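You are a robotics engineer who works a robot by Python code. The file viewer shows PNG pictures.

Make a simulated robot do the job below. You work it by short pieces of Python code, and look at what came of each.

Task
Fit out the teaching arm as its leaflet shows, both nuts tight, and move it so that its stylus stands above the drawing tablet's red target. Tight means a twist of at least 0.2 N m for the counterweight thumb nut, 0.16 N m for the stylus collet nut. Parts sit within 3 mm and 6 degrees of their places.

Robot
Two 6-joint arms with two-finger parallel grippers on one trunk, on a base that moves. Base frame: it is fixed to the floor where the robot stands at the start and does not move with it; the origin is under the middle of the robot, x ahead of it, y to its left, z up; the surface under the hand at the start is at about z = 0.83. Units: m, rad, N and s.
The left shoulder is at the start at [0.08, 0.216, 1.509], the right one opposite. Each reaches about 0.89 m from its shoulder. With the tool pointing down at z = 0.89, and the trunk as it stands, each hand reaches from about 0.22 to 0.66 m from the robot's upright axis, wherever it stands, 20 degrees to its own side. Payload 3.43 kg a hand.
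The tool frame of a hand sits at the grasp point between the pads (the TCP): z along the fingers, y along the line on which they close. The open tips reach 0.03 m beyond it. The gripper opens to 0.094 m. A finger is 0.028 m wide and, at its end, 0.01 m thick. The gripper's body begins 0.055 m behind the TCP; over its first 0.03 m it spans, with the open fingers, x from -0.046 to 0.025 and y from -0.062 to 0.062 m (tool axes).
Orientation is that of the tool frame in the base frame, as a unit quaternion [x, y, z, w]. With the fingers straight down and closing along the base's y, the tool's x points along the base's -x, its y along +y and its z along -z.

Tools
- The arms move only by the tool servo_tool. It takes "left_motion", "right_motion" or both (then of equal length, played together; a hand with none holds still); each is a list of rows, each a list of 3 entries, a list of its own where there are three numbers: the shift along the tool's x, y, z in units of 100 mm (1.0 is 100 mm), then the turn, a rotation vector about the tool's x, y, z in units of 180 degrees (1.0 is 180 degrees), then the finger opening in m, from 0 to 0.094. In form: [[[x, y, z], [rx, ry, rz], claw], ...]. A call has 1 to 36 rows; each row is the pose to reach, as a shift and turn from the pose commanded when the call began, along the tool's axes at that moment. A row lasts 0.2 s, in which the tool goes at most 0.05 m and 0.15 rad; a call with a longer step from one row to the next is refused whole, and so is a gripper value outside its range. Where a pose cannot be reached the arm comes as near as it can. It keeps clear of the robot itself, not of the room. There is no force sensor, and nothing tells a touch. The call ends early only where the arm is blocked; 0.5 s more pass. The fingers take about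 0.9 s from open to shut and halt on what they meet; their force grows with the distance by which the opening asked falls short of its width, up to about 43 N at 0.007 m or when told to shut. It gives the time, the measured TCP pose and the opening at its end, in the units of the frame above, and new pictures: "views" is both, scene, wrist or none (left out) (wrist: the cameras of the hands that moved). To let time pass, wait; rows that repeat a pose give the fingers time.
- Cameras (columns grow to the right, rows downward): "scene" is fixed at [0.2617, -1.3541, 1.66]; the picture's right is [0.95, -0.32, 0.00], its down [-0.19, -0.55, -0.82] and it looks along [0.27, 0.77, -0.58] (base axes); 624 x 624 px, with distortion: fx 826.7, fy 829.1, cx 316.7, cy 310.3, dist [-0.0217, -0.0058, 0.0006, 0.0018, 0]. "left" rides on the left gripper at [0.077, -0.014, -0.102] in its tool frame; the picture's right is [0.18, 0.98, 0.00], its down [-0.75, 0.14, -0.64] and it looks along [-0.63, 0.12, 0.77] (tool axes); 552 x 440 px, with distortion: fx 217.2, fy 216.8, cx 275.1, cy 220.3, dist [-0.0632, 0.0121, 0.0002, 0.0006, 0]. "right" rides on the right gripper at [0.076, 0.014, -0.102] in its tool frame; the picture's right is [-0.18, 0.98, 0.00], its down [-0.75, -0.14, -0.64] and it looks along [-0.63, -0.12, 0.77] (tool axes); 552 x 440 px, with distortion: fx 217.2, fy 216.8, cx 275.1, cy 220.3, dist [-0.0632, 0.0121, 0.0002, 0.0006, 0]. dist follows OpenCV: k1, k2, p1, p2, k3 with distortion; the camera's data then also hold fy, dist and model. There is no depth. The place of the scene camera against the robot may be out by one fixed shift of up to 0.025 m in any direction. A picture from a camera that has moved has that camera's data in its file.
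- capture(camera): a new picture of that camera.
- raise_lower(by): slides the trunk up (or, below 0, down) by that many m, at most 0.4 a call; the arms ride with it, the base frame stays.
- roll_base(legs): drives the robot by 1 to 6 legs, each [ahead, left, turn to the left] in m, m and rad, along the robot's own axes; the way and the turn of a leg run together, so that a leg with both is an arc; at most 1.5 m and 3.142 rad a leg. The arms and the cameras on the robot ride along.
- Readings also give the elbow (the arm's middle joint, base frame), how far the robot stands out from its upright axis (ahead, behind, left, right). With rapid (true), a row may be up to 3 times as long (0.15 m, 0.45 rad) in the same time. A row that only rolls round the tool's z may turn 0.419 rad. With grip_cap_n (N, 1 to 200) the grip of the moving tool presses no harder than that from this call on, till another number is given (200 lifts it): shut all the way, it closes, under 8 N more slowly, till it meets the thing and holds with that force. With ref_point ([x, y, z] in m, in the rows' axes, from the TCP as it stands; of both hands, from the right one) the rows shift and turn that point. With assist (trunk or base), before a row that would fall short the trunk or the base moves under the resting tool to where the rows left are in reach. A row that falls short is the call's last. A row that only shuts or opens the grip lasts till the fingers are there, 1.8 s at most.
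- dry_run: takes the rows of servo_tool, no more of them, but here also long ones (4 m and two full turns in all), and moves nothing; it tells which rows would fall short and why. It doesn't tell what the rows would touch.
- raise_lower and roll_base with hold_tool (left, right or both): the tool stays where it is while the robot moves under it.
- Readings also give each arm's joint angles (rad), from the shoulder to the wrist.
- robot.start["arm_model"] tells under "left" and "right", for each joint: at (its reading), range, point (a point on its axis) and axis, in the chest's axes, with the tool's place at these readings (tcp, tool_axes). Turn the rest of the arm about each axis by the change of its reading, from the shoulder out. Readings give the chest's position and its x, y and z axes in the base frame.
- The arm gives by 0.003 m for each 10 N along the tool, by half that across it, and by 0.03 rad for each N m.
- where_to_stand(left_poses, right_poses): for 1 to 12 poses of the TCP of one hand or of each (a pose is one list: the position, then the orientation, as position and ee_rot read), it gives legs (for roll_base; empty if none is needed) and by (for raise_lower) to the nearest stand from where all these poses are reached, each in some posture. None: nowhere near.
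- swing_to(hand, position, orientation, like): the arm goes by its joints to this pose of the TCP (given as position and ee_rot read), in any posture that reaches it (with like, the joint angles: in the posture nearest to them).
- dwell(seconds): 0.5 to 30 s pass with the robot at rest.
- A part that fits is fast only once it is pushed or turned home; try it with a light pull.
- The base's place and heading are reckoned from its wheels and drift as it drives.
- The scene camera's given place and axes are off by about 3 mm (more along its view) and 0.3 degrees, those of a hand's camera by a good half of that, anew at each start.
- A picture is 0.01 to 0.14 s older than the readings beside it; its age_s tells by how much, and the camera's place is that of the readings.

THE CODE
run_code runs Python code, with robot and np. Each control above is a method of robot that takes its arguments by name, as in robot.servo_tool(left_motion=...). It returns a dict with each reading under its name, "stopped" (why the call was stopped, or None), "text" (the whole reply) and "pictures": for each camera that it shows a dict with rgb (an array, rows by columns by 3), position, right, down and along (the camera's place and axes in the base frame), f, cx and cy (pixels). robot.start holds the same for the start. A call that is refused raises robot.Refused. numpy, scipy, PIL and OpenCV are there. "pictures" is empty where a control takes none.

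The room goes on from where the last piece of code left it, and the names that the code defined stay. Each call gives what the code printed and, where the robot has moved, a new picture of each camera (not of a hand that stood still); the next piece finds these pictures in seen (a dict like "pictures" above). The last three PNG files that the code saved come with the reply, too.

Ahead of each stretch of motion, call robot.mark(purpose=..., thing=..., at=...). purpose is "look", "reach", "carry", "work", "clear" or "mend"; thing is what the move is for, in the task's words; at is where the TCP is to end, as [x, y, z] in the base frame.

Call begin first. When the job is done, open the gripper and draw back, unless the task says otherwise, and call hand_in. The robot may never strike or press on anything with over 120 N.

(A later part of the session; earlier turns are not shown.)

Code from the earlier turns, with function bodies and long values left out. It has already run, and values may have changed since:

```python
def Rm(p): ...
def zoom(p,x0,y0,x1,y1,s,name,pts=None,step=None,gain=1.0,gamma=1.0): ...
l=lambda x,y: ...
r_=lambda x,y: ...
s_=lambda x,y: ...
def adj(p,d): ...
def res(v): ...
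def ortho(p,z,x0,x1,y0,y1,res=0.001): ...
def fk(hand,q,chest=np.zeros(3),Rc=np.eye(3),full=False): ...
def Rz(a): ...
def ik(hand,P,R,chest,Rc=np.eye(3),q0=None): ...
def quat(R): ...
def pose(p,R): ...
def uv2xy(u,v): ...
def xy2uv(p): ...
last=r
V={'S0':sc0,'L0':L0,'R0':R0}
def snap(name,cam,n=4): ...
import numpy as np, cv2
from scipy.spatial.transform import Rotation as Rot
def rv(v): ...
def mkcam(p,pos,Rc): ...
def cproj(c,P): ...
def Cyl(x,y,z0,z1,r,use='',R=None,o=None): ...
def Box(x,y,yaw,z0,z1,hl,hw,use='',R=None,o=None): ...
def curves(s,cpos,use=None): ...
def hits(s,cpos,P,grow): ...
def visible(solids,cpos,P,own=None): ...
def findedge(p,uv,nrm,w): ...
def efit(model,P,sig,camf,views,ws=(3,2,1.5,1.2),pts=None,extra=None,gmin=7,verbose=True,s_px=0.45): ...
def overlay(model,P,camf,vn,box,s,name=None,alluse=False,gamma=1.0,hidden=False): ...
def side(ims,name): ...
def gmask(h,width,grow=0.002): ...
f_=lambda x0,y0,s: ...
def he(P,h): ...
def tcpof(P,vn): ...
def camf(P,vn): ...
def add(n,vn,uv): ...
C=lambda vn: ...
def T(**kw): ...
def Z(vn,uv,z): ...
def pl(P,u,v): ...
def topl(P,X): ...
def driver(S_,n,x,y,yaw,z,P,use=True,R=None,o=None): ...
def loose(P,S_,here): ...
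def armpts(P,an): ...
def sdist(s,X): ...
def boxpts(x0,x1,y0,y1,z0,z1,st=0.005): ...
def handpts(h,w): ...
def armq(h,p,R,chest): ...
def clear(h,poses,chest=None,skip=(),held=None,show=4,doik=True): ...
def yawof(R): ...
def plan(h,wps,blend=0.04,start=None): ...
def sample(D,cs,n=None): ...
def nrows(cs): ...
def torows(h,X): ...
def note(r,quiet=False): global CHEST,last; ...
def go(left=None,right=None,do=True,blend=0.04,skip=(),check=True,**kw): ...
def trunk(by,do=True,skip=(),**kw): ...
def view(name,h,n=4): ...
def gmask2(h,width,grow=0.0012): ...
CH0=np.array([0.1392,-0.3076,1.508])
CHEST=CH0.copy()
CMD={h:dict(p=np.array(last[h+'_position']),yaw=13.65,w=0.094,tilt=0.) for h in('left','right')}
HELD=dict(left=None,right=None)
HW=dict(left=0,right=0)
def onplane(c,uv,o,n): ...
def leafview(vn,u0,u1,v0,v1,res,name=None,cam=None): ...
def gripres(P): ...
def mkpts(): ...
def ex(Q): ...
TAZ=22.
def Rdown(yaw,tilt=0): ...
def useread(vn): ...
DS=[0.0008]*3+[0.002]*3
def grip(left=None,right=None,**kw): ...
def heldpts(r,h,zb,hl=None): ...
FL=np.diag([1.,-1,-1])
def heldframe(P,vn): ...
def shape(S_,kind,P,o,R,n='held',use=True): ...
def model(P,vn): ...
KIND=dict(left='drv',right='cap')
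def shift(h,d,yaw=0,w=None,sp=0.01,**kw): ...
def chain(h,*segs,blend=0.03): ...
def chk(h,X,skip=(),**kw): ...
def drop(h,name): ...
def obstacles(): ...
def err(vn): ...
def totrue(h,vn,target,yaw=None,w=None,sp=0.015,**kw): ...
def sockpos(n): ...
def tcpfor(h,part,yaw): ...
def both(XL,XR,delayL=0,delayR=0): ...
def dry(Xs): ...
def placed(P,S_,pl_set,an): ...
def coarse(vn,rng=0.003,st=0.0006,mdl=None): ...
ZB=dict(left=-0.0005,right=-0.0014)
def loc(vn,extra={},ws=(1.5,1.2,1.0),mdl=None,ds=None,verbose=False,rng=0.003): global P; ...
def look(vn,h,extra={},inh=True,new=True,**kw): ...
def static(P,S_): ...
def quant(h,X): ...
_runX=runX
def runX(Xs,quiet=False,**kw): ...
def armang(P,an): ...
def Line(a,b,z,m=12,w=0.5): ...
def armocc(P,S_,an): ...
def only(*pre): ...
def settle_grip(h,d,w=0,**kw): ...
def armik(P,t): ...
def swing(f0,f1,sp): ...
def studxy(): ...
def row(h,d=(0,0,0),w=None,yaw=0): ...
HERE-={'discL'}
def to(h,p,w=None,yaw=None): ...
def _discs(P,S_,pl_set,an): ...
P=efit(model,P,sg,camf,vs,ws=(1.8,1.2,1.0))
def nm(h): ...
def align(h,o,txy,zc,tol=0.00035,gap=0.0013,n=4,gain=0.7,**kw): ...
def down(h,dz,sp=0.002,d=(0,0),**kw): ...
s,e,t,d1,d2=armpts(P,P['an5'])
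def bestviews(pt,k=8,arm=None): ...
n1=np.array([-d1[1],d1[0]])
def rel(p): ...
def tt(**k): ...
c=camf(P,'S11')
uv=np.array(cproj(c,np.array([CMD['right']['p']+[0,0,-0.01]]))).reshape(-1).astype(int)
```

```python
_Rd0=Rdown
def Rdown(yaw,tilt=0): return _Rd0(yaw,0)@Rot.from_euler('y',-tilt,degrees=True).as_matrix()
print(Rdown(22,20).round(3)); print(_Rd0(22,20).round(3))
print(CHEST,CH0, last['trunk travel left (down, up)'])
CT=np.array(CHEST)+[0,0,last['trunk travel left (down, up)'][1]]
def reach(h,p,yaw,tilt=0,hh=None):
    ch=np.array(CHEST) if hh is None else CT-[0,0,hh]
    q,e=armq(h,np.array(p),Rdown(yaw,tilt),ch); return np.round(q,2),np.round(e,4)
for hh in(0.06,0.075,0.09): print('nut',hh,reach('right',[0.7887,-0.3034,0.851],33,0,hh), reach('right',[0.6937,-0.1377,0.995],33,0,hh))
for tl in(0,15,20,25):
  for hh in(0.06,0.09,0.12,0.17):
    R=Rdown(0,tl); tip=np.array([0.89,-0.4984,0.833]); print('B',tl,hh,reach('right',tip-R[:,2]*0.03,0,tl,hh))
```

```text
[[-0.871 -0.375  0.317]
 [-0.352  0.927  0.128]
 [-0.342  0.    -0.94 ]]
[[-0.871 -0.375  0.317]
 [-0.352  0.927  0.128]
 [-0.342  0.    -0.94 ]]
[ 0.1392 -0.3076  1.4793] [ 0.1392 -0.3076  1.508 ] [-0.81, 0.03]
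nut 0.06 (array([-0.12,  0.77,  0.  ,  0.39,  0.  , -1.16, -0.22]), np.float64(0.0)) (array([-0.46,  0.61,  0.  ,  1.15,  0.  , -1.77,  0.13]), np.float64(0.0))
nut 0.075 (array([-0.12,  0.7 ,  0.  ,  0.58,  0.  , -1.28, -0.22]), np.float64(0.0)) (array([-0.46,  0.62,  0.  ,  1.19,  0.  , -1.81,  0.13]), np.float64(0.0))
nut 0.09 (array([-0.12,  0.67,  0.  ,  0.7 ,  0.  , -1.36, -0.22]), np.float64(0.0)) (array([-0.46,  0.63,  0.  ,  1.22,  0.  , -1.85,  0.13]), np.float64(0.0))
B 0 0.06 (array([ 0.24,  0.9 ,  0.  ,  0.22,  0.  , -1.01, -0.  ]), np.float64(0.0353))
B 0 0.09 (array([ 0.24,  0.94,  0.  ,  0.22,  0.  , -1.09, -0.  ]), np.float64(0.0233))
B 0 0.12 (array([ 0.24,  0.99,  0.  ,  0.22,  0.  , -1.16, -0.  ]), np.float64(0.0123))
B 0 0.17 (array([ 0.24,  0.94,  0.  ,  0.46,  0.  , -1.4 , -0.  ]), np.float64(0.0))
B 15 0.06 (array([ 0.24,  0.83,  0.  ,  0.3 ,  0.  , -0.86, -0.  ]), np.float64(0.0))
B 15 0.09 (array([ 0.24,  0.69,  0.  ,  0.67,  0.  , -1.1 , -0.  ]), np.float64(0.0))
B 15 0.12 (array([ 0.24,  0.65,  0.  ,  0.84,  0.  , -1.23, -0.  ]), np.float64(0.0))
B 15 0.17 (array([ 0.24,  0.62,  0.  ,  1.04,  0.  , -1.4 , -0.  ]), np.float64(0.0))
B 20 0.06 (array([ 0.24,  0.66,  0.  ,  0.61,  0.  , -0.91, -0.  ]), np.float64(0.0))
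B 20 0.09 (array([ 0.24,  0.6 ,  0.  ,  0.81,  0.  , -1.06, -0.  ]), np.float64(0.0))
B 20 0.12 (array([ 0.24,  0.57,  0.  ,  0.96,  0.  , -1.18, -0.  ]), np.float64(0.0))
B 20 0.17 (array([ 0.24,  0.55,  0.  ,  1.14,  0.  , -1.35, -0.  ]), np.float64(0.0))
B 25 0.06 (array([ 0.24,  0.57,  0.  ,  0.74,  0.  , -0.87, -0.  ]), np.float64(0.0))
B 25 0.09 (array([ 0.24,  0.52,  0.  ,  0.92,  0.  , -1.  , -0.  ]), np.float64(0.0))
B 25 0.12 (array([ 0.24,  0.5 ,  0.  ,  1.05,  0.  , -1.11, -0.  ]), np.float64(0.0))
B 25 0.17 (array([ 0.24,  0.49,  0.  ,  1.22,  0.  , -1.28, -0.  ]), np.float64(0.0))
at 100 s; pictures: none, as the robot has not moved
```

```python
print([ (j['range']) for j in robot.start['arm_model']['left']['joints']] if 'joints' in robot.start['arm_model']['left'] else robot.start['arm_model']['left'])
print(last["left joints allow a turn about the tool's z of"])
TP=np.array([-0.0107,0,0.03])
def cpose(pt,yaw,tl=-40): return np.array(pt)-Rdown(yaw,tl)@TP
for hh in(0.03,0.075):
  print('h',hh)
  for y in(108,150,180): print('A',y,reach('left',cpose([0.4753,-0.0761,0.8316],y),y,-40,hh))
  for y in(-160,-140,-120,-100): print('B',y,reach('right',cpose([0.89,-0.4984,0.8316],y),y,-40,hh))
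  for z in(0.945,0.985): print('L elbow',z,reach('left',cpose([*e,z],107.8),107.8,-40,hh), 'R elbow',reach('right',cpose([*e,z],-72.2),-72.2,-40,hh))
  for z in(0.923,0.965): print('R sh',z,reach('right',cpose([*s,z],-66.9),-66.9,-40,hh),'L sh',reach('left',cpose([*s,z],113.1),113.1,-40,hh))
```

```text
{'at': [-0.39026, 0.39462, 0.0, 1.55055, 0.0, -1.94534, 0.39026], 'range': [[-1.8675, 1.8675], [-1.15192, 2.16421], [0.0, 0.0], [0.03491, 2.56563], [-2.86234, 2.86234], [-2.00713, 2.00713], [-3.00197, 3.00197]], 'point': [[0.0796, 0.2158, 0.1021], [0.0796, 0.2158, 0.0002], [0.1183, 0.1999, -0.1002], [0.2402, 0.1497, -0.3201], [0.3402, 0.1086, -0.3174], [0.526, 0.0322, -0.2383], [0.526, 0.0322, -0.3083]], 'axis': [[-0.0002, 0.0001, 1.0], [-0.3804, -0.9248, 0.0], [0.0, 0.0, 0.0], [-0.3804, -0.9248, 0.0], [-0.8607, 0.354, -0.366], [-0.3803, -0.9248, -0.0001], [-0.0002, 0.0, 1.0]], 'slides': [False, False, False, False, False, False, False], 'tcp': [0.5261, 0.0322, -0.4433], 'tool_axes': [[-1.0, 0.0, -0.0002], [0.0, 1.0, 0.0], [0.0002, 0.0, -1.0]]}
[3.491, -2.443]
h 0.03
A 108 (array([ 0.24, -0.12,  0.  ,  1.49,  0.69, -1.53,  1.32]), np.float64(0.0))
A 150 (array([ 0.14, -0.38,  0.  ,  1.71,  0.66, -0.97,  1.96]), np.float64(0.0))
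A 180 (array([-0.18, -0.46,  0.  ,  1.76,  0.11, -0.6 ,  3.  ]), np.float64(0.0052))
B -160 (array([ 0.34,  0.8 ,  0.  ,  0.03, -2.14,  0.35, -1.33]), np.float64(0.0074))
B -140 (array([ 0.41,  0.74,  0.  ,  0.22,  0.89, -0.65,  1.63]), np.float64(0.0103))
B -120 (array([ 0.44,  0.77,  0.  ,  0.22,  0.84, -0.84,  1.39]), np.float64(0.0361))
B -100 (array([ 0.44,  0.8 ,  0.  ,  0.22,  0.75, -0.98,  1.19]), np.float64(0.0634))
L elbow 0.945 (array([-0.34, -0.3 ,  0.  ,  2.02,  0.64, -1.43,  1.98]), np.float64(0.0)) R elbow (array([-0.25, -0.26,  0.  ,  1.98,  0.69, -1.58,  1.81]), np.float64(0.0))
L elbow 0.985 (array([-0.34, -0.29,  0.  ,  2.13,  0.63, -1.53,  2.06]), np.float64(0.0)) R elbow (array([-0.25, -0.25,  0.  ,  2.1 ,  0.69, -1.68,  1.89]), np.float64(0.0))
R sh 0.923 (array([-0.21,  0.29,  0.  ,  1.3 ,  0.7 , -1.55,  1.62]), np.float64(0.0)) L sh (array([-0.13,  0.13,  0.  ,  1.51,  0.67, -1.44,  1.85]), np.float64(0.0))
R sh 0.965 (array([-0.21,  0.28,  0.  ,  1.44,  0.7 , -1.65,  1.7 ]), np.float64(0.0)) L sh (array([-0.13,  0.13,  0.  ,  1.64,  0.66, -1.54,  1.93]), np.float64(0.0))
h 0.075
A 108 (array([ 0.24, -0.14,  0.  ,  1.67,  0.69, -1.64,  1.41]), np.float64(0.0))
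A 150 (array([ 0.14, -0.41,  0.  ,  1.88,  0.61, -1.08,  2.05]), np.float64(0.0))
A 180 (array([-0.17, -0.5 ,  0.  ,  1.93,  0.11, -0.73,  3.  ]), np.float64(0.0064))
B -160 (array([ 0.17,  0.42,  0.  ,  0.88, -0.26, -0.55, -3.  ]), np.float64(0.0736))
B -140 (array([ 0.42,  0.59,  0.  ,  0.67,  0.69, -0.89,  1.92]), np.float64(0.0))
B -120 (array([ 0.45,  0.83,  0.  ,  0.22,  0.82, -0.94,  1.43]), np.float64(0.0137))
B -100 (array([ 0.45,  0.86,  0.  ,  0.22,  0.74, -1.09,  1.22]), np.float64(0.0429))
L elbow 0.945 (array([-0.34, -0.29,  0.  ,  2.15,  0.63, -1.55,  2.07]), np.float64(0.0)) R elbow (array([-0.25, -0.24,  0.  ,  2.11,  0.69, -1.69,  1.9 ]), np.float64(0.0))
L elbow 0.985 (array([-0.34, -0.26,  0.  ,  2.25,  0.63, -1.66,  2.15]), np.float64(0.0)) R elbow (array([-0.25, -0.21,  0.  ,  2.22,  0.71, -1.79,  1.98]), np.float64(0.0))
R sh 0.923 (array([-0.21,  0.28,  0.  ,  1.45,  0.7 , -1.66,  1.71]), np.float64(0.0)) L sh (array([-0.13,  0.13,  0.  ,  1.65,  0.66, -1.55,  1.93]), np.float64(0.0))
R sh 0.965 (array([-0.21,  0.29,  0.  ,  1.56,  0.71, -1.76,  1.79]), np.float64(0.0)) L sh (array([-0.13,  0.15,  0.  ,  1.76,  0.66, -1.65,  2.01]), np.float64(0.0))
at 100 s; pictures: none, as the robot has not moved
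```

```python
P['clip']=np.array([0.0175,0.011,0.028,0.001])
p0=CMD['left']['p'].copy(); p0[2]=0.952
hA=cpose([0.4753,-0.0761,0.8316+0.045+0.04],108)
robot.mark(purpose='clear',thing='second counterweight disc',at=[*p0[:2],0.99])
runX({'left':chain('left',[(p0,23,0,0.01)],0.052)}); drop('left','disc2')
X=chain('left',[(np.r_[p0[:2],0.998],23,0.052,0.025,0),([0.60,-0.10,1.0],55,0.04,0.045,-12),(hA,108,0.036,0.045,-40)],blend=0.025)
print(len(X)); chk('left',X[2:],skip=('disc','stud')); dry({'left':X})
```

```text
t 101.1 stopped None trunk 0.03
L cmd [ 0.6932 -0.1365  0.952 ] yaw 23.0 | meas-cmd mm [ 0.1 -1.9  1.8] mrad [0.  0.  3.2] w 0.0518
R cmd [ 0.7851 -0.3079  0.96  ] yaw 35.0 | meas-cmd mm [-2.7 -2.9  0.5] mrad [0. 0. 1.] w 0.0393
15
left clear(mm): [('finger', 'clipS-1', np.float64(36.2), 3), ('finger', 'clipS1', np.float64(45.1), 1), ('finger', 'a4', np.float64(59.0), 5), ('finger', 'shaftS', np.float64(59.3), 2)]
every row is in reach
at 101 s; pictures: scene, left
```

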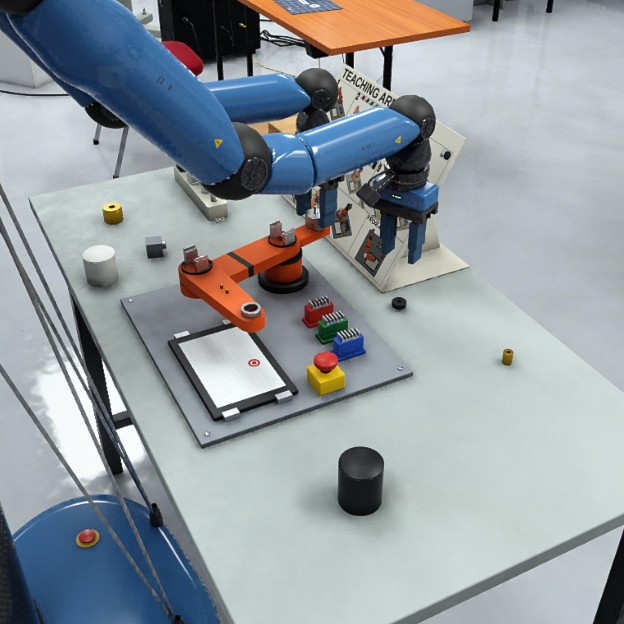

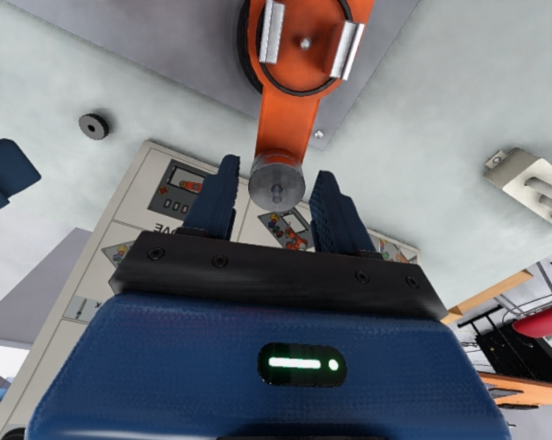

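```python
look(nm('left'),'left',extra=dict(zd=0.002,an5=[0.0005,1e-5]))
robot.mark(purpose='reach',thing='brass coupling',at=hA.tolist())
runX({'left':X})
robot.mark(purpose='reach',thing='counterweight thumb nut',at=[0.7851,-0.3079,0.915])
trunk(-0.045)
```

```text
L35 true [ 0.6932 -0.1377  0.9526] true-cmd [-0.  -1.2  0.6] [-0.1  0.9  3.6] true-read [-0.1  0.7 -0.7 -0.1  0.9  0.5] {'zd': np.float64(0.91), 'an5': array([ 3.5445, -1.2598])} n 161
t 104.6 stopped None trunk 0.03
L cmd [ 0.4719 -0.0656  0.9465] yaw 108.0 | meas-cmd mm [ 1.7 -2.8  1.9] mrad [-0.4 -1.4 -2.2] w 0.0359
R cmd [ 0.7851 -0.3079  0.96  ] yaw 35.0 | meas-cmd mm [-2.6 -2.9  0.2] mrad [0. 0. 1.] w 0.0393
left clear(mm): [('finger', 'coupA', np.float64(33.3), 4), ('finger', 'coupAh', np.float64(35.0), 4), ('finger', 'table', np.float64(52.1), 4), ('finger', 'pe', np.float64(53.7), 4)]
right clear(mm): [('finger', 'leaflet', np.float64(44.0), 4), ('body', 'leaflet', np.float64(54.0), 4), ('finger', 'tnut', np.float64(55.1), 4), ('finger', 'tnuth', np.float64(57.0), 4)]
t 105.7 stopped None trunk 0.075
L cmd [ 0.4719 -0.0656  0.9015] yaw 108.0 | meas-cmd mm [-0.2 -1.9  1.8] mrad [ 0.4 -3.5 -0.2] w 0.0359
R cmd [ 0.7851 -0.3079  0.915 ] yaw 35.0 | meas-cmd mm [-2.3 -1.4  0.1] mrad [0. 0. 1.] w 0.0393
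at 106 s; pictures: scene, right, left
```

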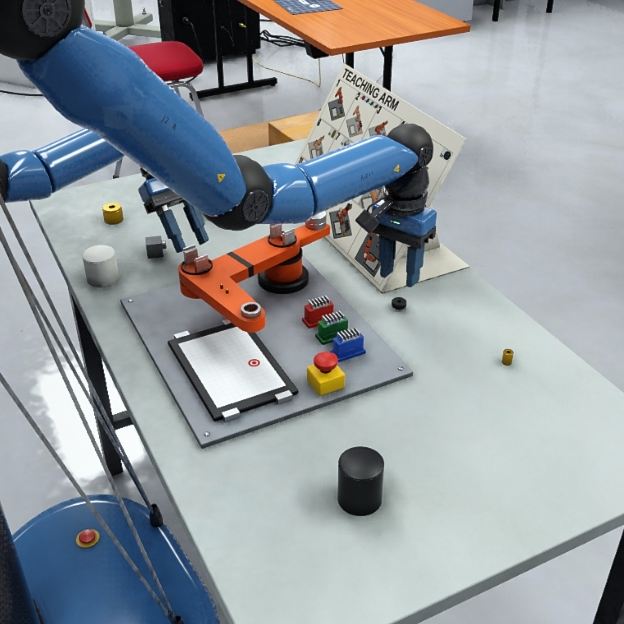

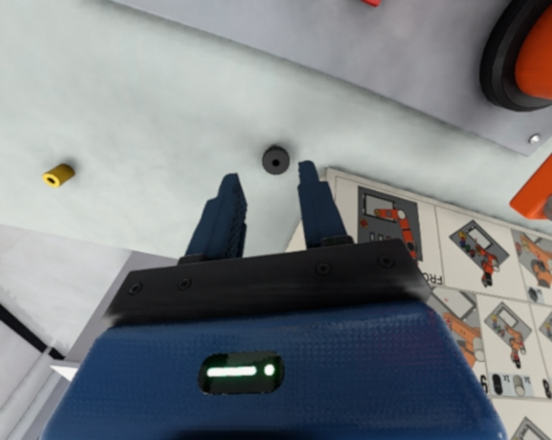

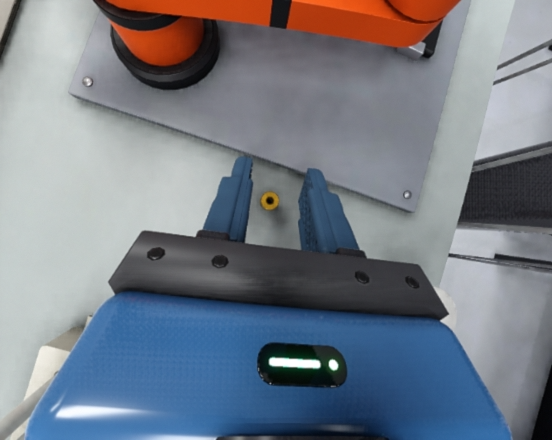

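```python
vR=nm('right'); look(vR,'right',extra=dict(tnut=0.002))
vL=nm('left'); look(vL,'left',extra=dict(coupA=0.0005))
overlay(model,P,camf,vR,(0,0,552,300),2,'a.png')
overlay(model,P,camf,vL,(0,0,552,300),2,'b.png')
a=zoom(V[vR],250,135,305,190,9,'c.png',gamma=0.5,step=10)
print(vR,vL,DS,ZB)
```

```text
R36 true [ 0.783  -0.3101  0.914 ] true-cmd [-2.1 -2.3 -1. ] [-0.8 -0.8  0.6] true-read [ 0.2 -0.8  0.3 -0.8 -0.8 -0.3] {'tnut': array([ 0.789 , -0.3035])} n 103
L36 true [ 0.4721 -0.0673  0.9026] true-cmd [ 0.3 -1.8  1.1] [ 0.6 -3.7 -0.2] true-read [ 0.4  0.2 -0.2  0.1 -0.1 -0.1] {'coupA': array([ 0.475, -0.076])} n 51
R36 L36 [0.0008, 0.0008, 0.0008, 0.002, 0.002, 0.002] {'left': -0.0005, 'right': -0.0014}
at 106 s; pictures: a.png, b.png, c.png
```

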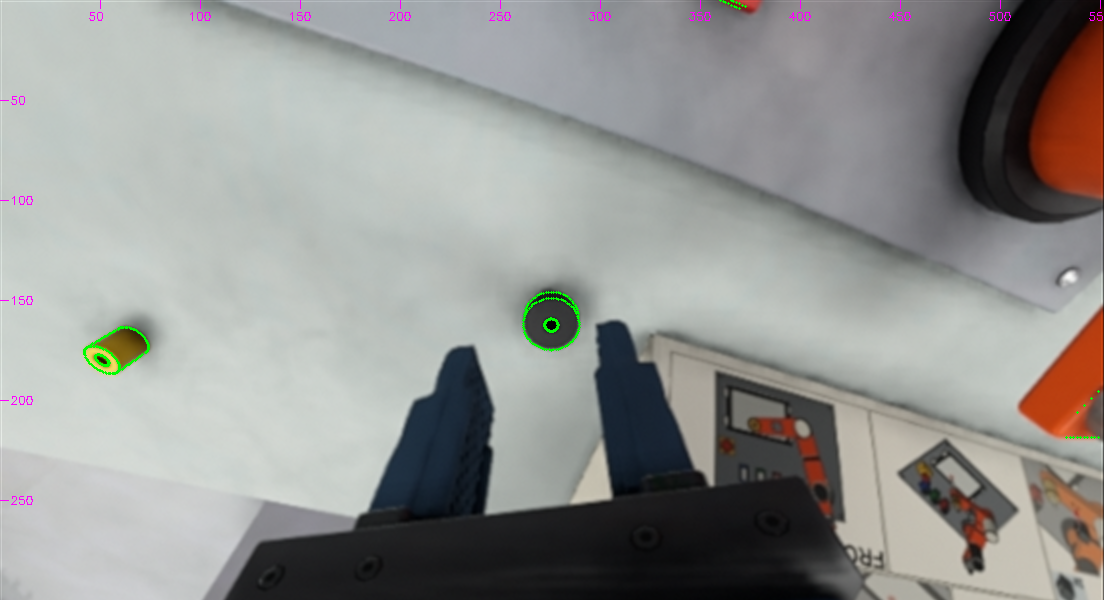

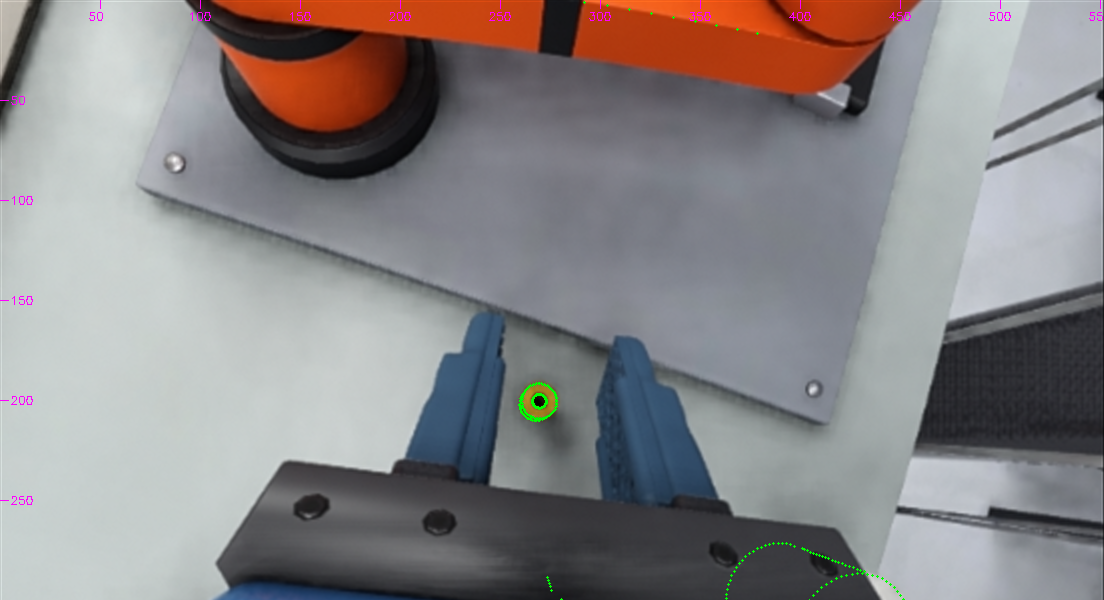

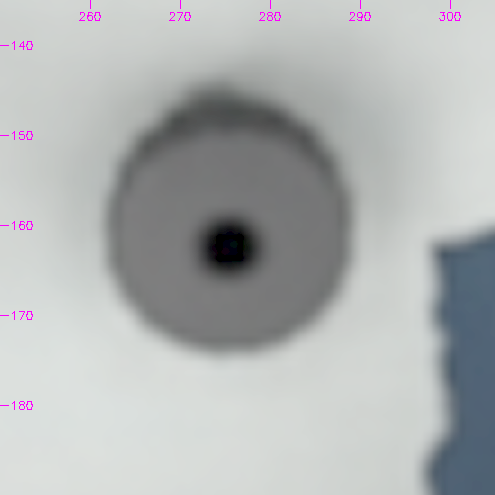

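```python
pt=np.r_[P['tnut'],0.825]
ims=[]
bestviews(pt,14)
from PIL import Image
def cropat(vn,pt,hw=22,sc=9,gamma=0.5):
    uv=np.array(cproj(camf(P,vn),np.array([pt]))).reshape(-1); x,y=int(uv[0]),int(uv[1])
    im=Image.fromarray((255*(V[vn]['rgb']/255.)**gamma).astype(np.uint8)).crop((x-hw,y-hw,x+hw,y+hw)).resize((2*hw*sc,2*hw*sc),Image.BICUBIC); return np.array(im)
view('S12','scene',8)
Image.fromarray(np.vstack([np.hstack([cropat(v,pt) for v in('L35','R35','R36')]),np.hstack([cropat(v,pt) for v in('S12','R34','R21')])])).save('a.png')
```

```text
(np.float64(0.73), 'R5', [466.0, 39.0], [0.0, -0.091, 0.13])
(np.float64(0.73), 'R6', [467.0, 40.0], [0.0, -0.091, 0.129])
(np.float64(0.88), 'R4', [431.0, 38.0], [0.002, -0.094, 0.167])
(np.float64(0.89), 'R3', [431.0, 42.0], [-0.0, -0.096, 0.167])
(np.float64(0.96), 'R36', [275.0, 160.0], [-0.078, -0.036, 0.19])
(np.float64(1.15), 'R35', [275.0, 143.0], [-0.079, -0.035, 0.235])
(np.float64(1.23), 'L15', [240.0, 280.0], [-0.219, -0.029, 0.149])
(np.float64(1.23), 'R19', [322.0, 279.0], [-0.217, -0.045, 0.149])
(np.float64(1.23), 'R20', [322.0, 279.0], [-0.217, -0.046, 0.149])
(np.float64(1.25), 'L14', [240.0, 274.0], [-0.22, -0.029, 0.157])
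(np.float64(1.25), 'R18', [322.0, 274.0], [-0.217, -0.045, 0.157])
(np.float64(1.28), 'L13', [241.0, 268.0], [-0.22, -0.03, 0.166])
(np.float64(1.28), 'R17', [322.0, 268.0], [-0.217, -0.047, 0.167])
(np.float64(1.3), 'L9', [321.0, 287.0], [-0.203, -0.128, 0.15])
at 106 s; pictures: a.png
```

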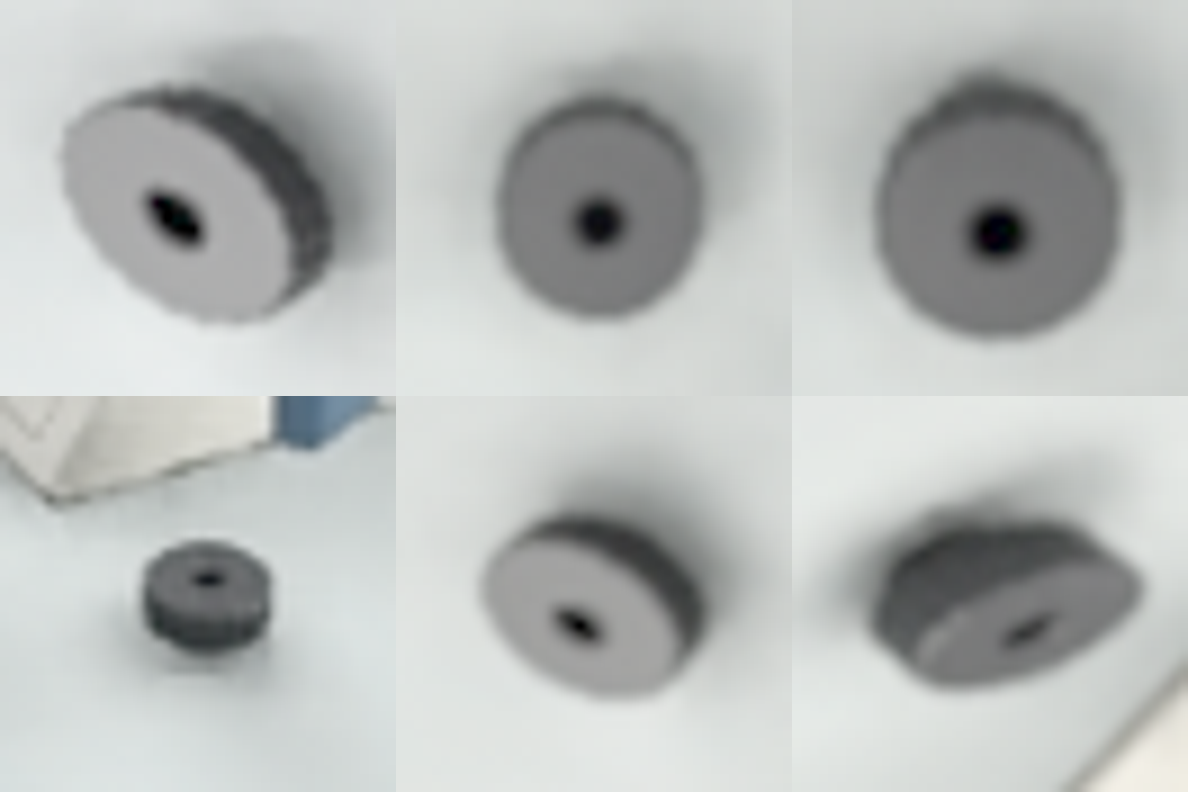

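```python
tR=np.r_[P['tnut'],0.8506]-err(vR)*0.8
tL=cpose([*P['coupA'],0.8316],108)-err(vL)*0.8
XR=chain('right',[(tR+[0,0,0.02],35,0.04,0.02),(tR,35,0.04,0.012)],blend=0.01)
XL=chain('left',[(tL,108,0.036,0.012,-40)])
Xs=both(XL,XR)
robot.mark(purpose='reach',thing='counterweight thumb nut and brass coupling',at=tR.tolist())
runX(Xs)
vR=nm('right'); pR=look(vR,'right',extra=dict(tnut=0.002))
vL=nm('left'); pL=look(vL,'left',extra=dict(coupA=0.001))
print('R off',((np.r_[P['tnut'],0.8506]-pR)*1000).round(2),'L off',((cpose([*P['coupA'],0.8316],108)-pL)*1000).round(2))
overlay(model,P,camf,vR,(180,110,380,260),5,'a.png')
overlay(model,P,camf,vL,(180,110,380,260),5,'b.png')
```

```text
left clear(mm): [('finger', 'coupA', np.float64(10.1), 4), ('finger', 'table', np.float64(11.2), 4), ('finger', 'coupAh', np.float64(14.8), 4), ('finger', 'pe', np.float64(23.6), 4)]
right clear(mm): [('finger', 'table', np.float64(4.0), 5), ('finger', 'tnut', np.float64(6.8), 4), ('finger', 'leaflet', np.float64(15.5), 5), ('finger', 'tnuth', np.float64(16.4), 5)]
rows 6 apart 0.396
t 107.3 stopped None trunk 0.075
L cmd [ 0.4714 -0.064   0.8605] yaw 108.0 | meas-cmd mm [-0.4 -1.8  1.7] mrad [ 0.4 -3.5 -0.2] w 0.0359
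R cmd [ 0.7906 -0.3016  0.8514] yaw 35.0 | meas-cmd mm [-1.1 -1.1  0.7] mrad [0. 0. 1.] w 0.0393
R37 true [ 0.7892 -0.3031  0.8508] true-cmd [-1.4 -1.5 -0.6] [-0.3 -0.   0.4] true-read [-0.3 -0.4  0.1 -0.3 -0.  -0.5] {'tnut': array([ 0.7893, -0.3035])} n 44
L37 true [ 0.471  -0.0644  0.8612] true-cmd [-0.3 -0.4  0.7] [ 0.1 -4.3 -1.5] true-read [ 0.   1.4 -0.5 -0.3 -0.8 -1.3] {'coupA': array([ 0.4751, -0.0761])} n 62
R off [ 0.04 -0.42 -0.19] L off [ 0.66 -1.12  0.26]
at 107 s; pictures: scene, right, left, a.png, b.png
```

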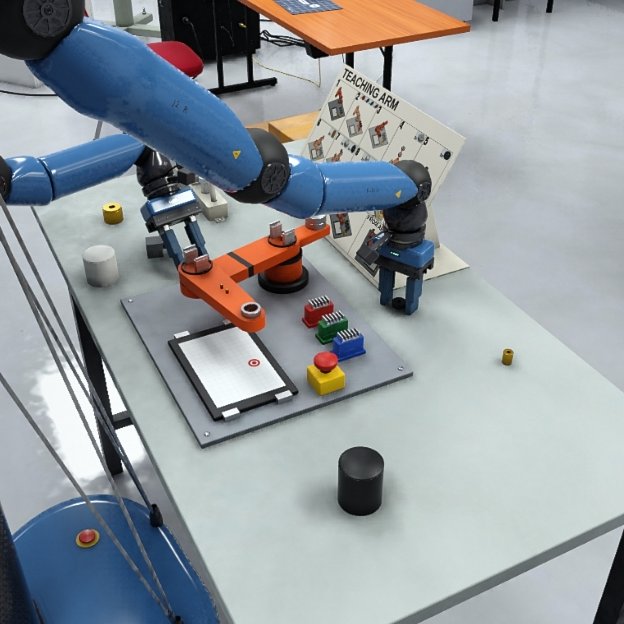

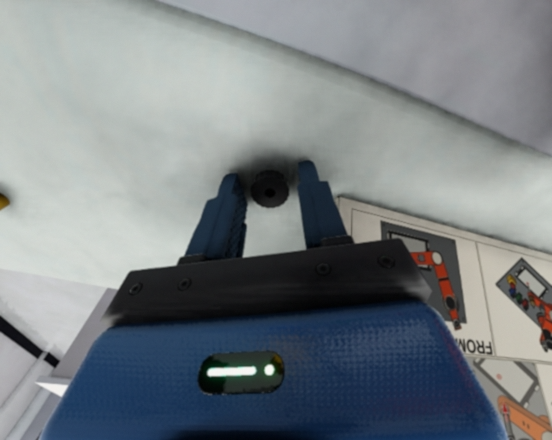

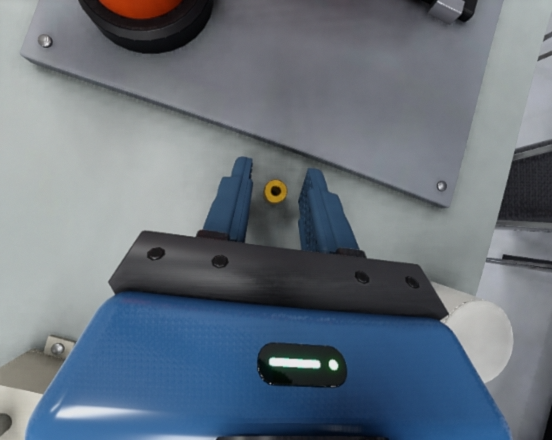

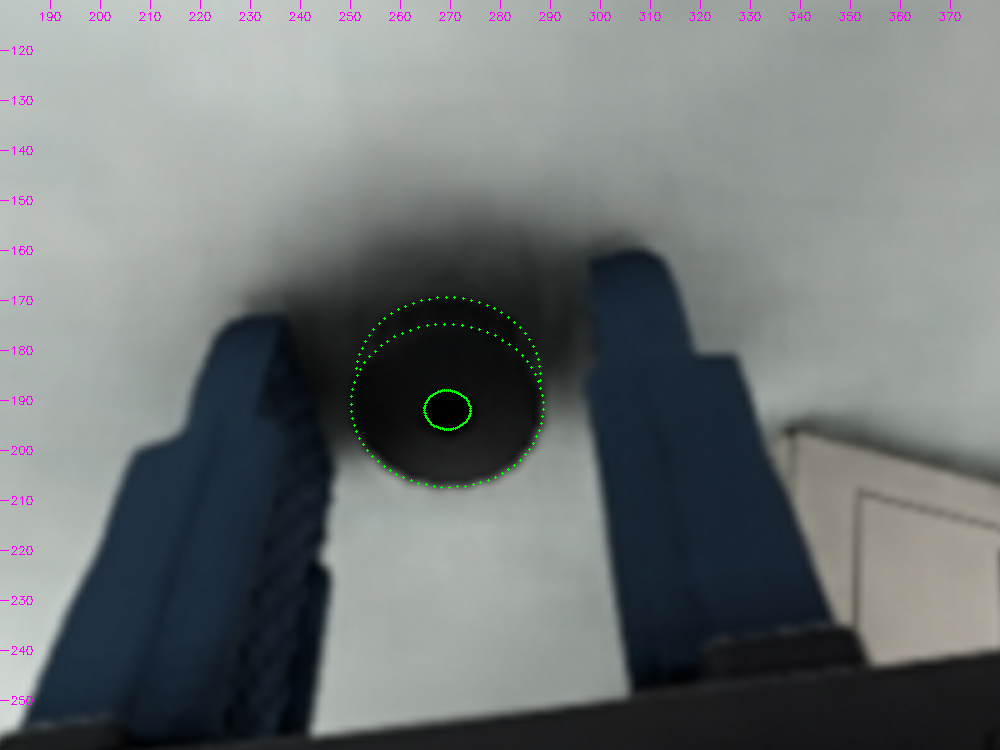

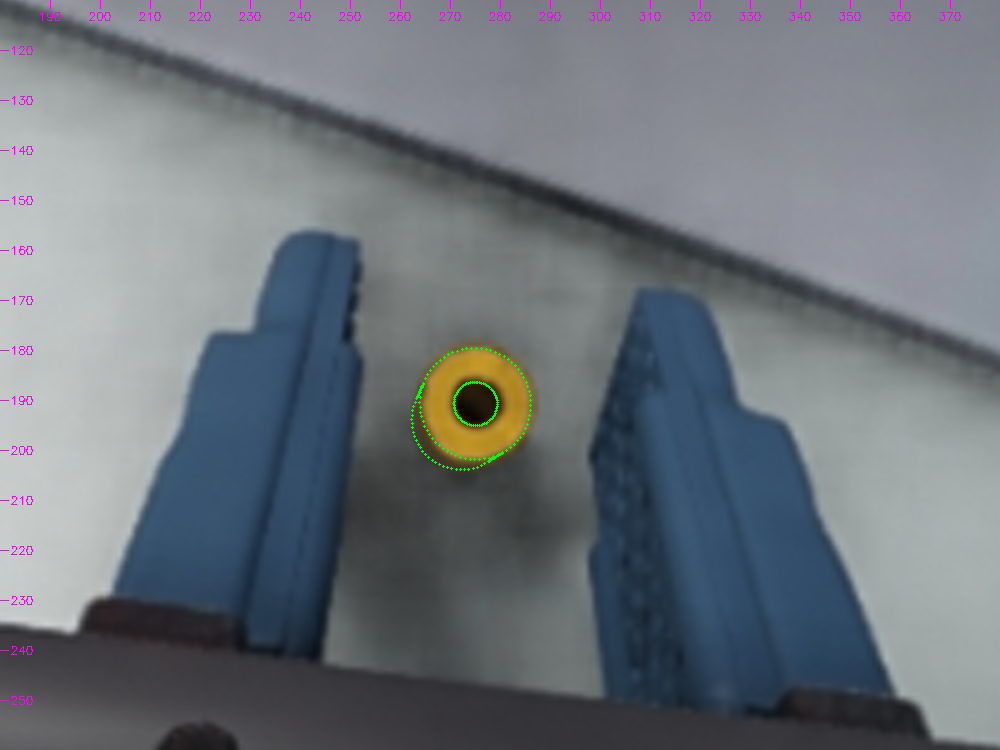

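```python
def mtop(P,vn):
    S_=model(P,vn)
    for n in S_:
        if n in('coupA','coupB') or (n=='held' and V[vn].get('held')=='coup'): S_[n]=dict(S_[n],use='t',n=32)
        if n in('coupAh','coupBh') or (n=='heldh' and V[vn].get('held')=='coup'): S_[n]=dict(S_[n],n=20,w=1)
    return S_
for vn in('L36','L37'):
    look(vn,'left',new=False,mdl=mtop,extra=dict(coupA=0.0003))
    print([(o[0] if isinstance(o[0],str) else '',len(o[1])) for o in efit.obs[vn]])
pL=tcpof(P,'L37')[0]
print('L off',((cpose([*P['coupA'],0.8316],108)-pL)*1000).round(2))
overlay(mtop,P,camf,'L37',(245,160,305,220),14,'a.png')
overlay(mtop,P,camf,'L37',(0,0,552,440),2,'b.png')
Image.fromarray((V['L37']['mask']*255).astype(np.uint8)).save('c.png')
```

```text
L36 true [ 0.4721 -0.0674  0.9025] true-cmd [ 0.3 -1.9  1.1] [ 0.6 -3.7 -0.2] true-read [ 0.4  0.1 -0.3  0.2 -0.2 -0. ] {'coupA': array([ 0.475, -0.076])} n 56
[('coupA', 32), ('coupAh', 20), ('l1-1', 4)]
L37 true [ 0.4711 -0.0644  0.8613] true-cmd [-0.3 -0.4  0.7] [ 0.1 -4.6 -1.4] true-read [ 0.1  1.4 -0.4 -0.3 -1.1 -1.2] {'coupA': array([ 0.475 , -0.0761])} n 69
[('coupA', 32), ('coupAh', 19), ('wcov', 18)]
L off [ 0.5  -1.11  0.18]
at 107 s; pictures: a.png, b.png, c.png
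```

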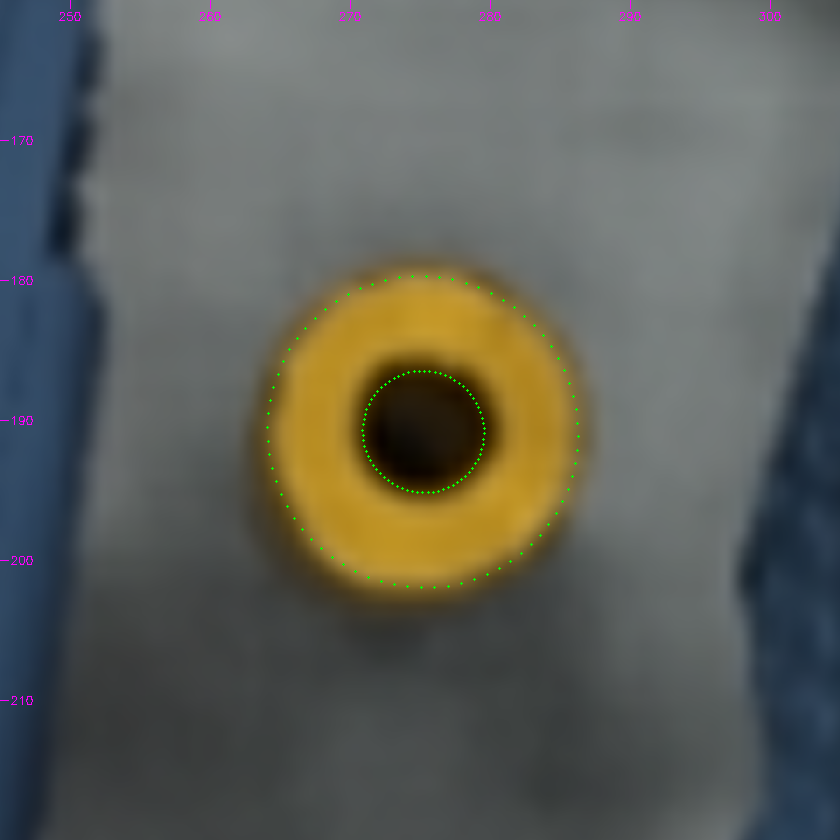

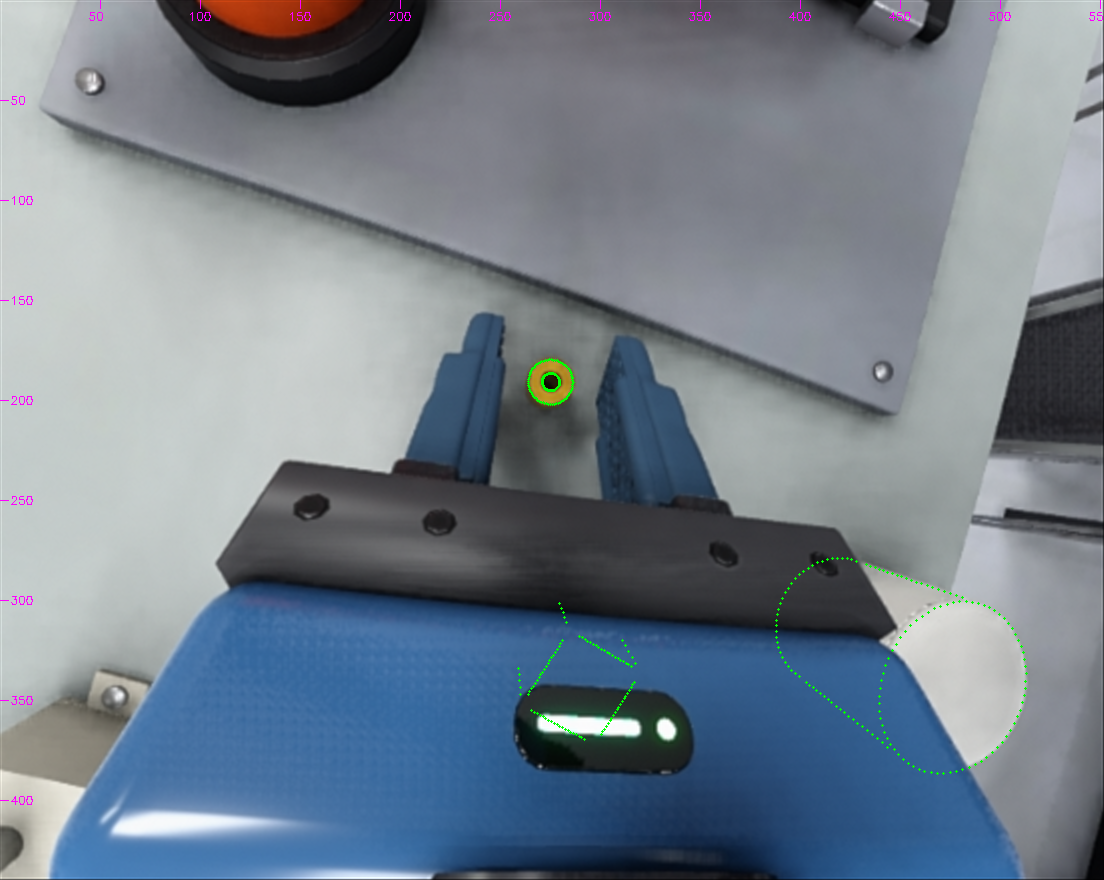

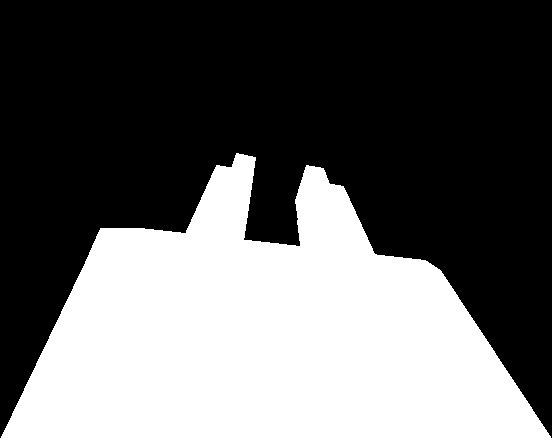

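```python
P['coup']=np.array([0.008,0.0205,0.0032])
def sg(h,d,w=0):
    c=CMD[h]; x=np.r_[c['p']+d,c['yaw'],c['w'],c['tilt']]; x2=x.copy(); x2[4]=w; return np.array([x,x2])
runX({'left':sg('left',np.array([0.0003,-0.0009,0])),'right':sg('right',np.array([0,-0.0002,0]))})
vR=nm('right'); pR=look(vR,'right',extra=dict(tnut=0.002))
vL=nm('left'); pL=look(vL,'left',extra=dict(coupA=0.0005),mdl=mtop)
for h,vn,b in(('right',vR,np.r_[P['tnut'],P['zt']]),('left',vL,np.r_[P['coupA'],P['zt']])):
    p,R=tcpof(P,vn); print(h,((b-p)@R*1000).round(2))
overlay(model,P,camf,vR,(220,140,330,230),8,'a.png',gamma=0.5)
overlay(mtop,P,camf,vL,(220,140,330,230),8,'b.png')
```

```text
t 108.2 stopped None trunk 0.075
L cmd [ 0.4717 -0.0649  0.8605] yaw 108.0 | meas-cmd mm [ 1.  -2.3  2.9] mrad [ 0.4 -3.5 -0.2] w 0.0146
R cmd [ 0.7906 -0.3018  0.8514] yaw 35.0 | meas-cmd mm [-1.5 -0.3 -0.3] mrad [0. 0. 1.] w 0.0246
R38 true [ 0.7889 -0.3033  0.8506] true-cmd [-1.8 -1.4 -0.8] [-1.4 -0.6 -0. ] true-read [-0.2 -1.2  0.9 -1.4 -0.6 -1. ] {'tnut': array([ 0.7891, -0.3032])} n 19
L38 true [ 0.4723 -0.0655  0.8616] true-cmd [ 0.6 -0.7  1.1] [-0.  -5.5 -1.7] true-read [-0.4  1.7 -1.3 -0.5 -2.  -1.6] {'coupA': array([ 0.4754, -0.0761])} n 40
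right [-0.22 -0.05 33.22]
left [-20.07   0.59  40.91]
at 108 s; pictures: scene, right, left, a.png, b.png
```

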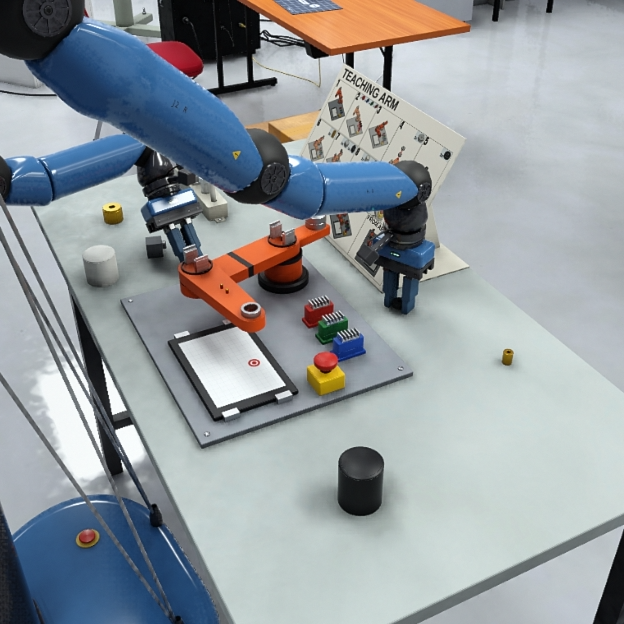

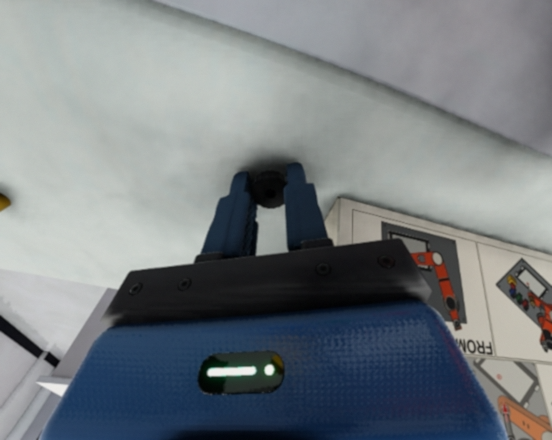

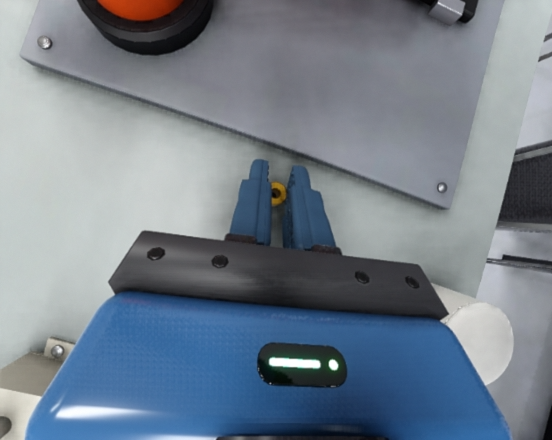

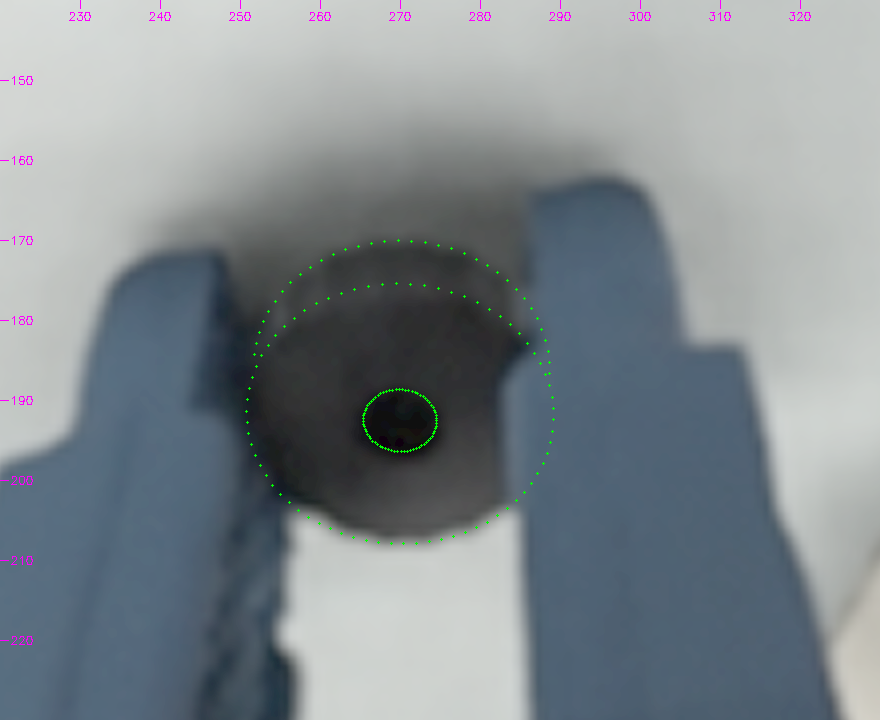

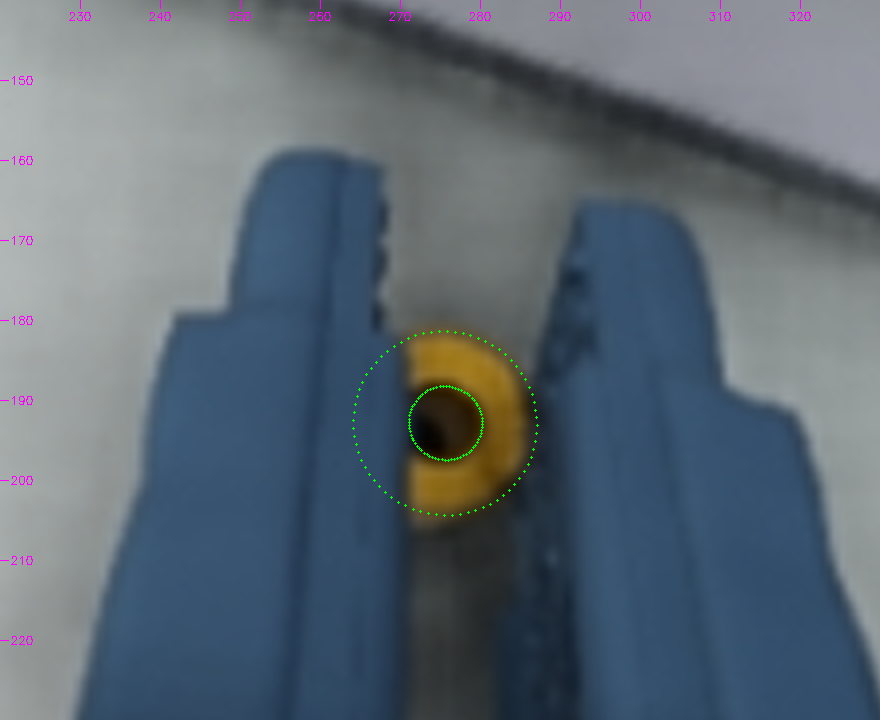

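```python
HERE-={'tnut','coupA'}
KIND['right']='tnut'; P['in_right']=np.array([-0.0002,0,0.0332,0,0,0]); HELD['right']=heldpts(0.0127,0.0128,0.0332); HW['right']=0.025
KIND['left']='coup'; P['in_left']=np.array([-0.0201,0.0003,0.0409,0,np.radians(-40),0]); HW['left']=0.015
def heldcyl(h,r,hh,n=12,dz=0.004):
    q=P['in_'+h]; R=FL@rv(q[3:]); a=np.linspace(0,2*np.pi,n,endpoint=False)
    return np.array([q[:3]+R@[r*np.cos(t_),r*np.sin(t_),z_] for t_ in a for z_ in np.linspace(0,hh,max(2,int(hh/dz)+1))])
HELD['left']=heldcyl('left',0.008,0.0205)
print(FL)
sx=studxy(); print(sx, P['zd'])
for y in range(200,-131,-30):
    print(y,reach('right',[*sx,0.988],y)[0],end=' '); clear('right',[(np.r_[sx,0.965],Rdown(y),0.04)],skip=('stud','disc','a3'),show=2)
p0=CMD['right']['p']
hv=np.r_[sx,0.989]-np.array([-0.0003,-0.001,-0.001])
X=chain('right',[(p0+[-0.002,-0.002,0.03],35,0,0.02),([0.745,-0.265,0.985],95,0,0.04),(hv+[0.005,-0.02,0.012],175,0,0.04),(hv,195,0,0.015)],blend=0.03)
print(len(X)); chk('right',X[2:]); dry({'right':X})
```

```text
[[ 1.  0.  0.]
 [ 0. -1.  0.]
 [ 0.  0. -1.]]
[ 0.6937 -0.1377] 0.9100457347648843
200 [-0.46  0.62  0.    1.17  0.   -1.79 -2.79] right clear(mm): [('finger', 'a4', np.float64(42.8), 0), ('finger', 'boS', np.float64(47.0), 0)]
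170 [-0.46  0.62  0.    1.17  0.   -1.79 -2.27] right clear(mm): [('finger', 'a4', np.float64(33.6), 0), ('finger', 'boS', np.float64(36.6), 0)]
140 [-0.46  0.62  0.    1.17  0.   -1.79 -1.74] right clear(mm): [('finger', 'a4', np.float64(29.3), 0), ('finger', 'boS', np.float64(31.1), 0)]
110 [-0.46  0.62  0.    1.17  0.   -1.79 -1.22] right clear(mm): [('finger', 'a4', np.float64(30.7), 0), ('finger', 'boS', np.float64(33.1), 0)]
80 [-0.46  0.62  0.    1.17  0.   -1.79 -0.69] right clear(mm): [('finger', 'a4', np.float64(29.5), 0), ('finger', 'boS', np.float64(31.5), 0)]
50 [-0.46  0.62  0.    1.17  0.   -1.79 -0.17] right clear(mm): [('finger', 'a4', np.float64(35.5), 0), ('finger', 'boS', np.float64(38.8), 0)]
20 [-0.46  0.62  0.    1.17  0.   -1.79  0.35] right clear(mm): [('finger', 'a4', np.float64(42.8), 0), ('finger', 'boS', np.float64(47.0), 0)]
-10 [-0.46  0.62  0.    1.17  0.   -1.79  0.88] right clear(mm): [('finger', 'a4', np.float64(33.6), 0), ('finger', 'boS', np.float64(36.6), 0)]
-40 [-0.46  0.62  0.    1.17  0.   -1.79  1.4 ] right clear(mm): [('finger', 'a4', np.float64(29.3), 0), ('finger', 'boS', np.float64(31.1), 0)]
-70 [-0.46  0.62  0.    1.17  0.   -1.79  1.92] right clear(mm): [('finger', 'a4', np.float64(30.7), 0), ('finger', 'boS', np.float64(33.1), 0)]
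-100 [-0.46  0.62  0.    1.17  0.   -1.79  2.45] right clear(mm): [('finger', 'a4', np.float64(29.5), 0), ('finger', 'boS', np.float64(31.5), 0)]
-130 [-0.46  0.62  0.    1.17  0.   -1.79  2.97] right clear(mm): [('finger', 'a4', np.float64(35.5), 0), ('finger', 'boS', np.float64(38.8), 0)]
23
right clear(mm): [('held', 'stud', np.float64(10.0), 20), ('finger', 'stud', np.float64(16.0), 20), ('held', 'disc2', np.float64(24.6), 20), ('held', 'disc2h', np.float64(24.6), 20)]
every row is in reach
at 108 s; pictures: scene
```

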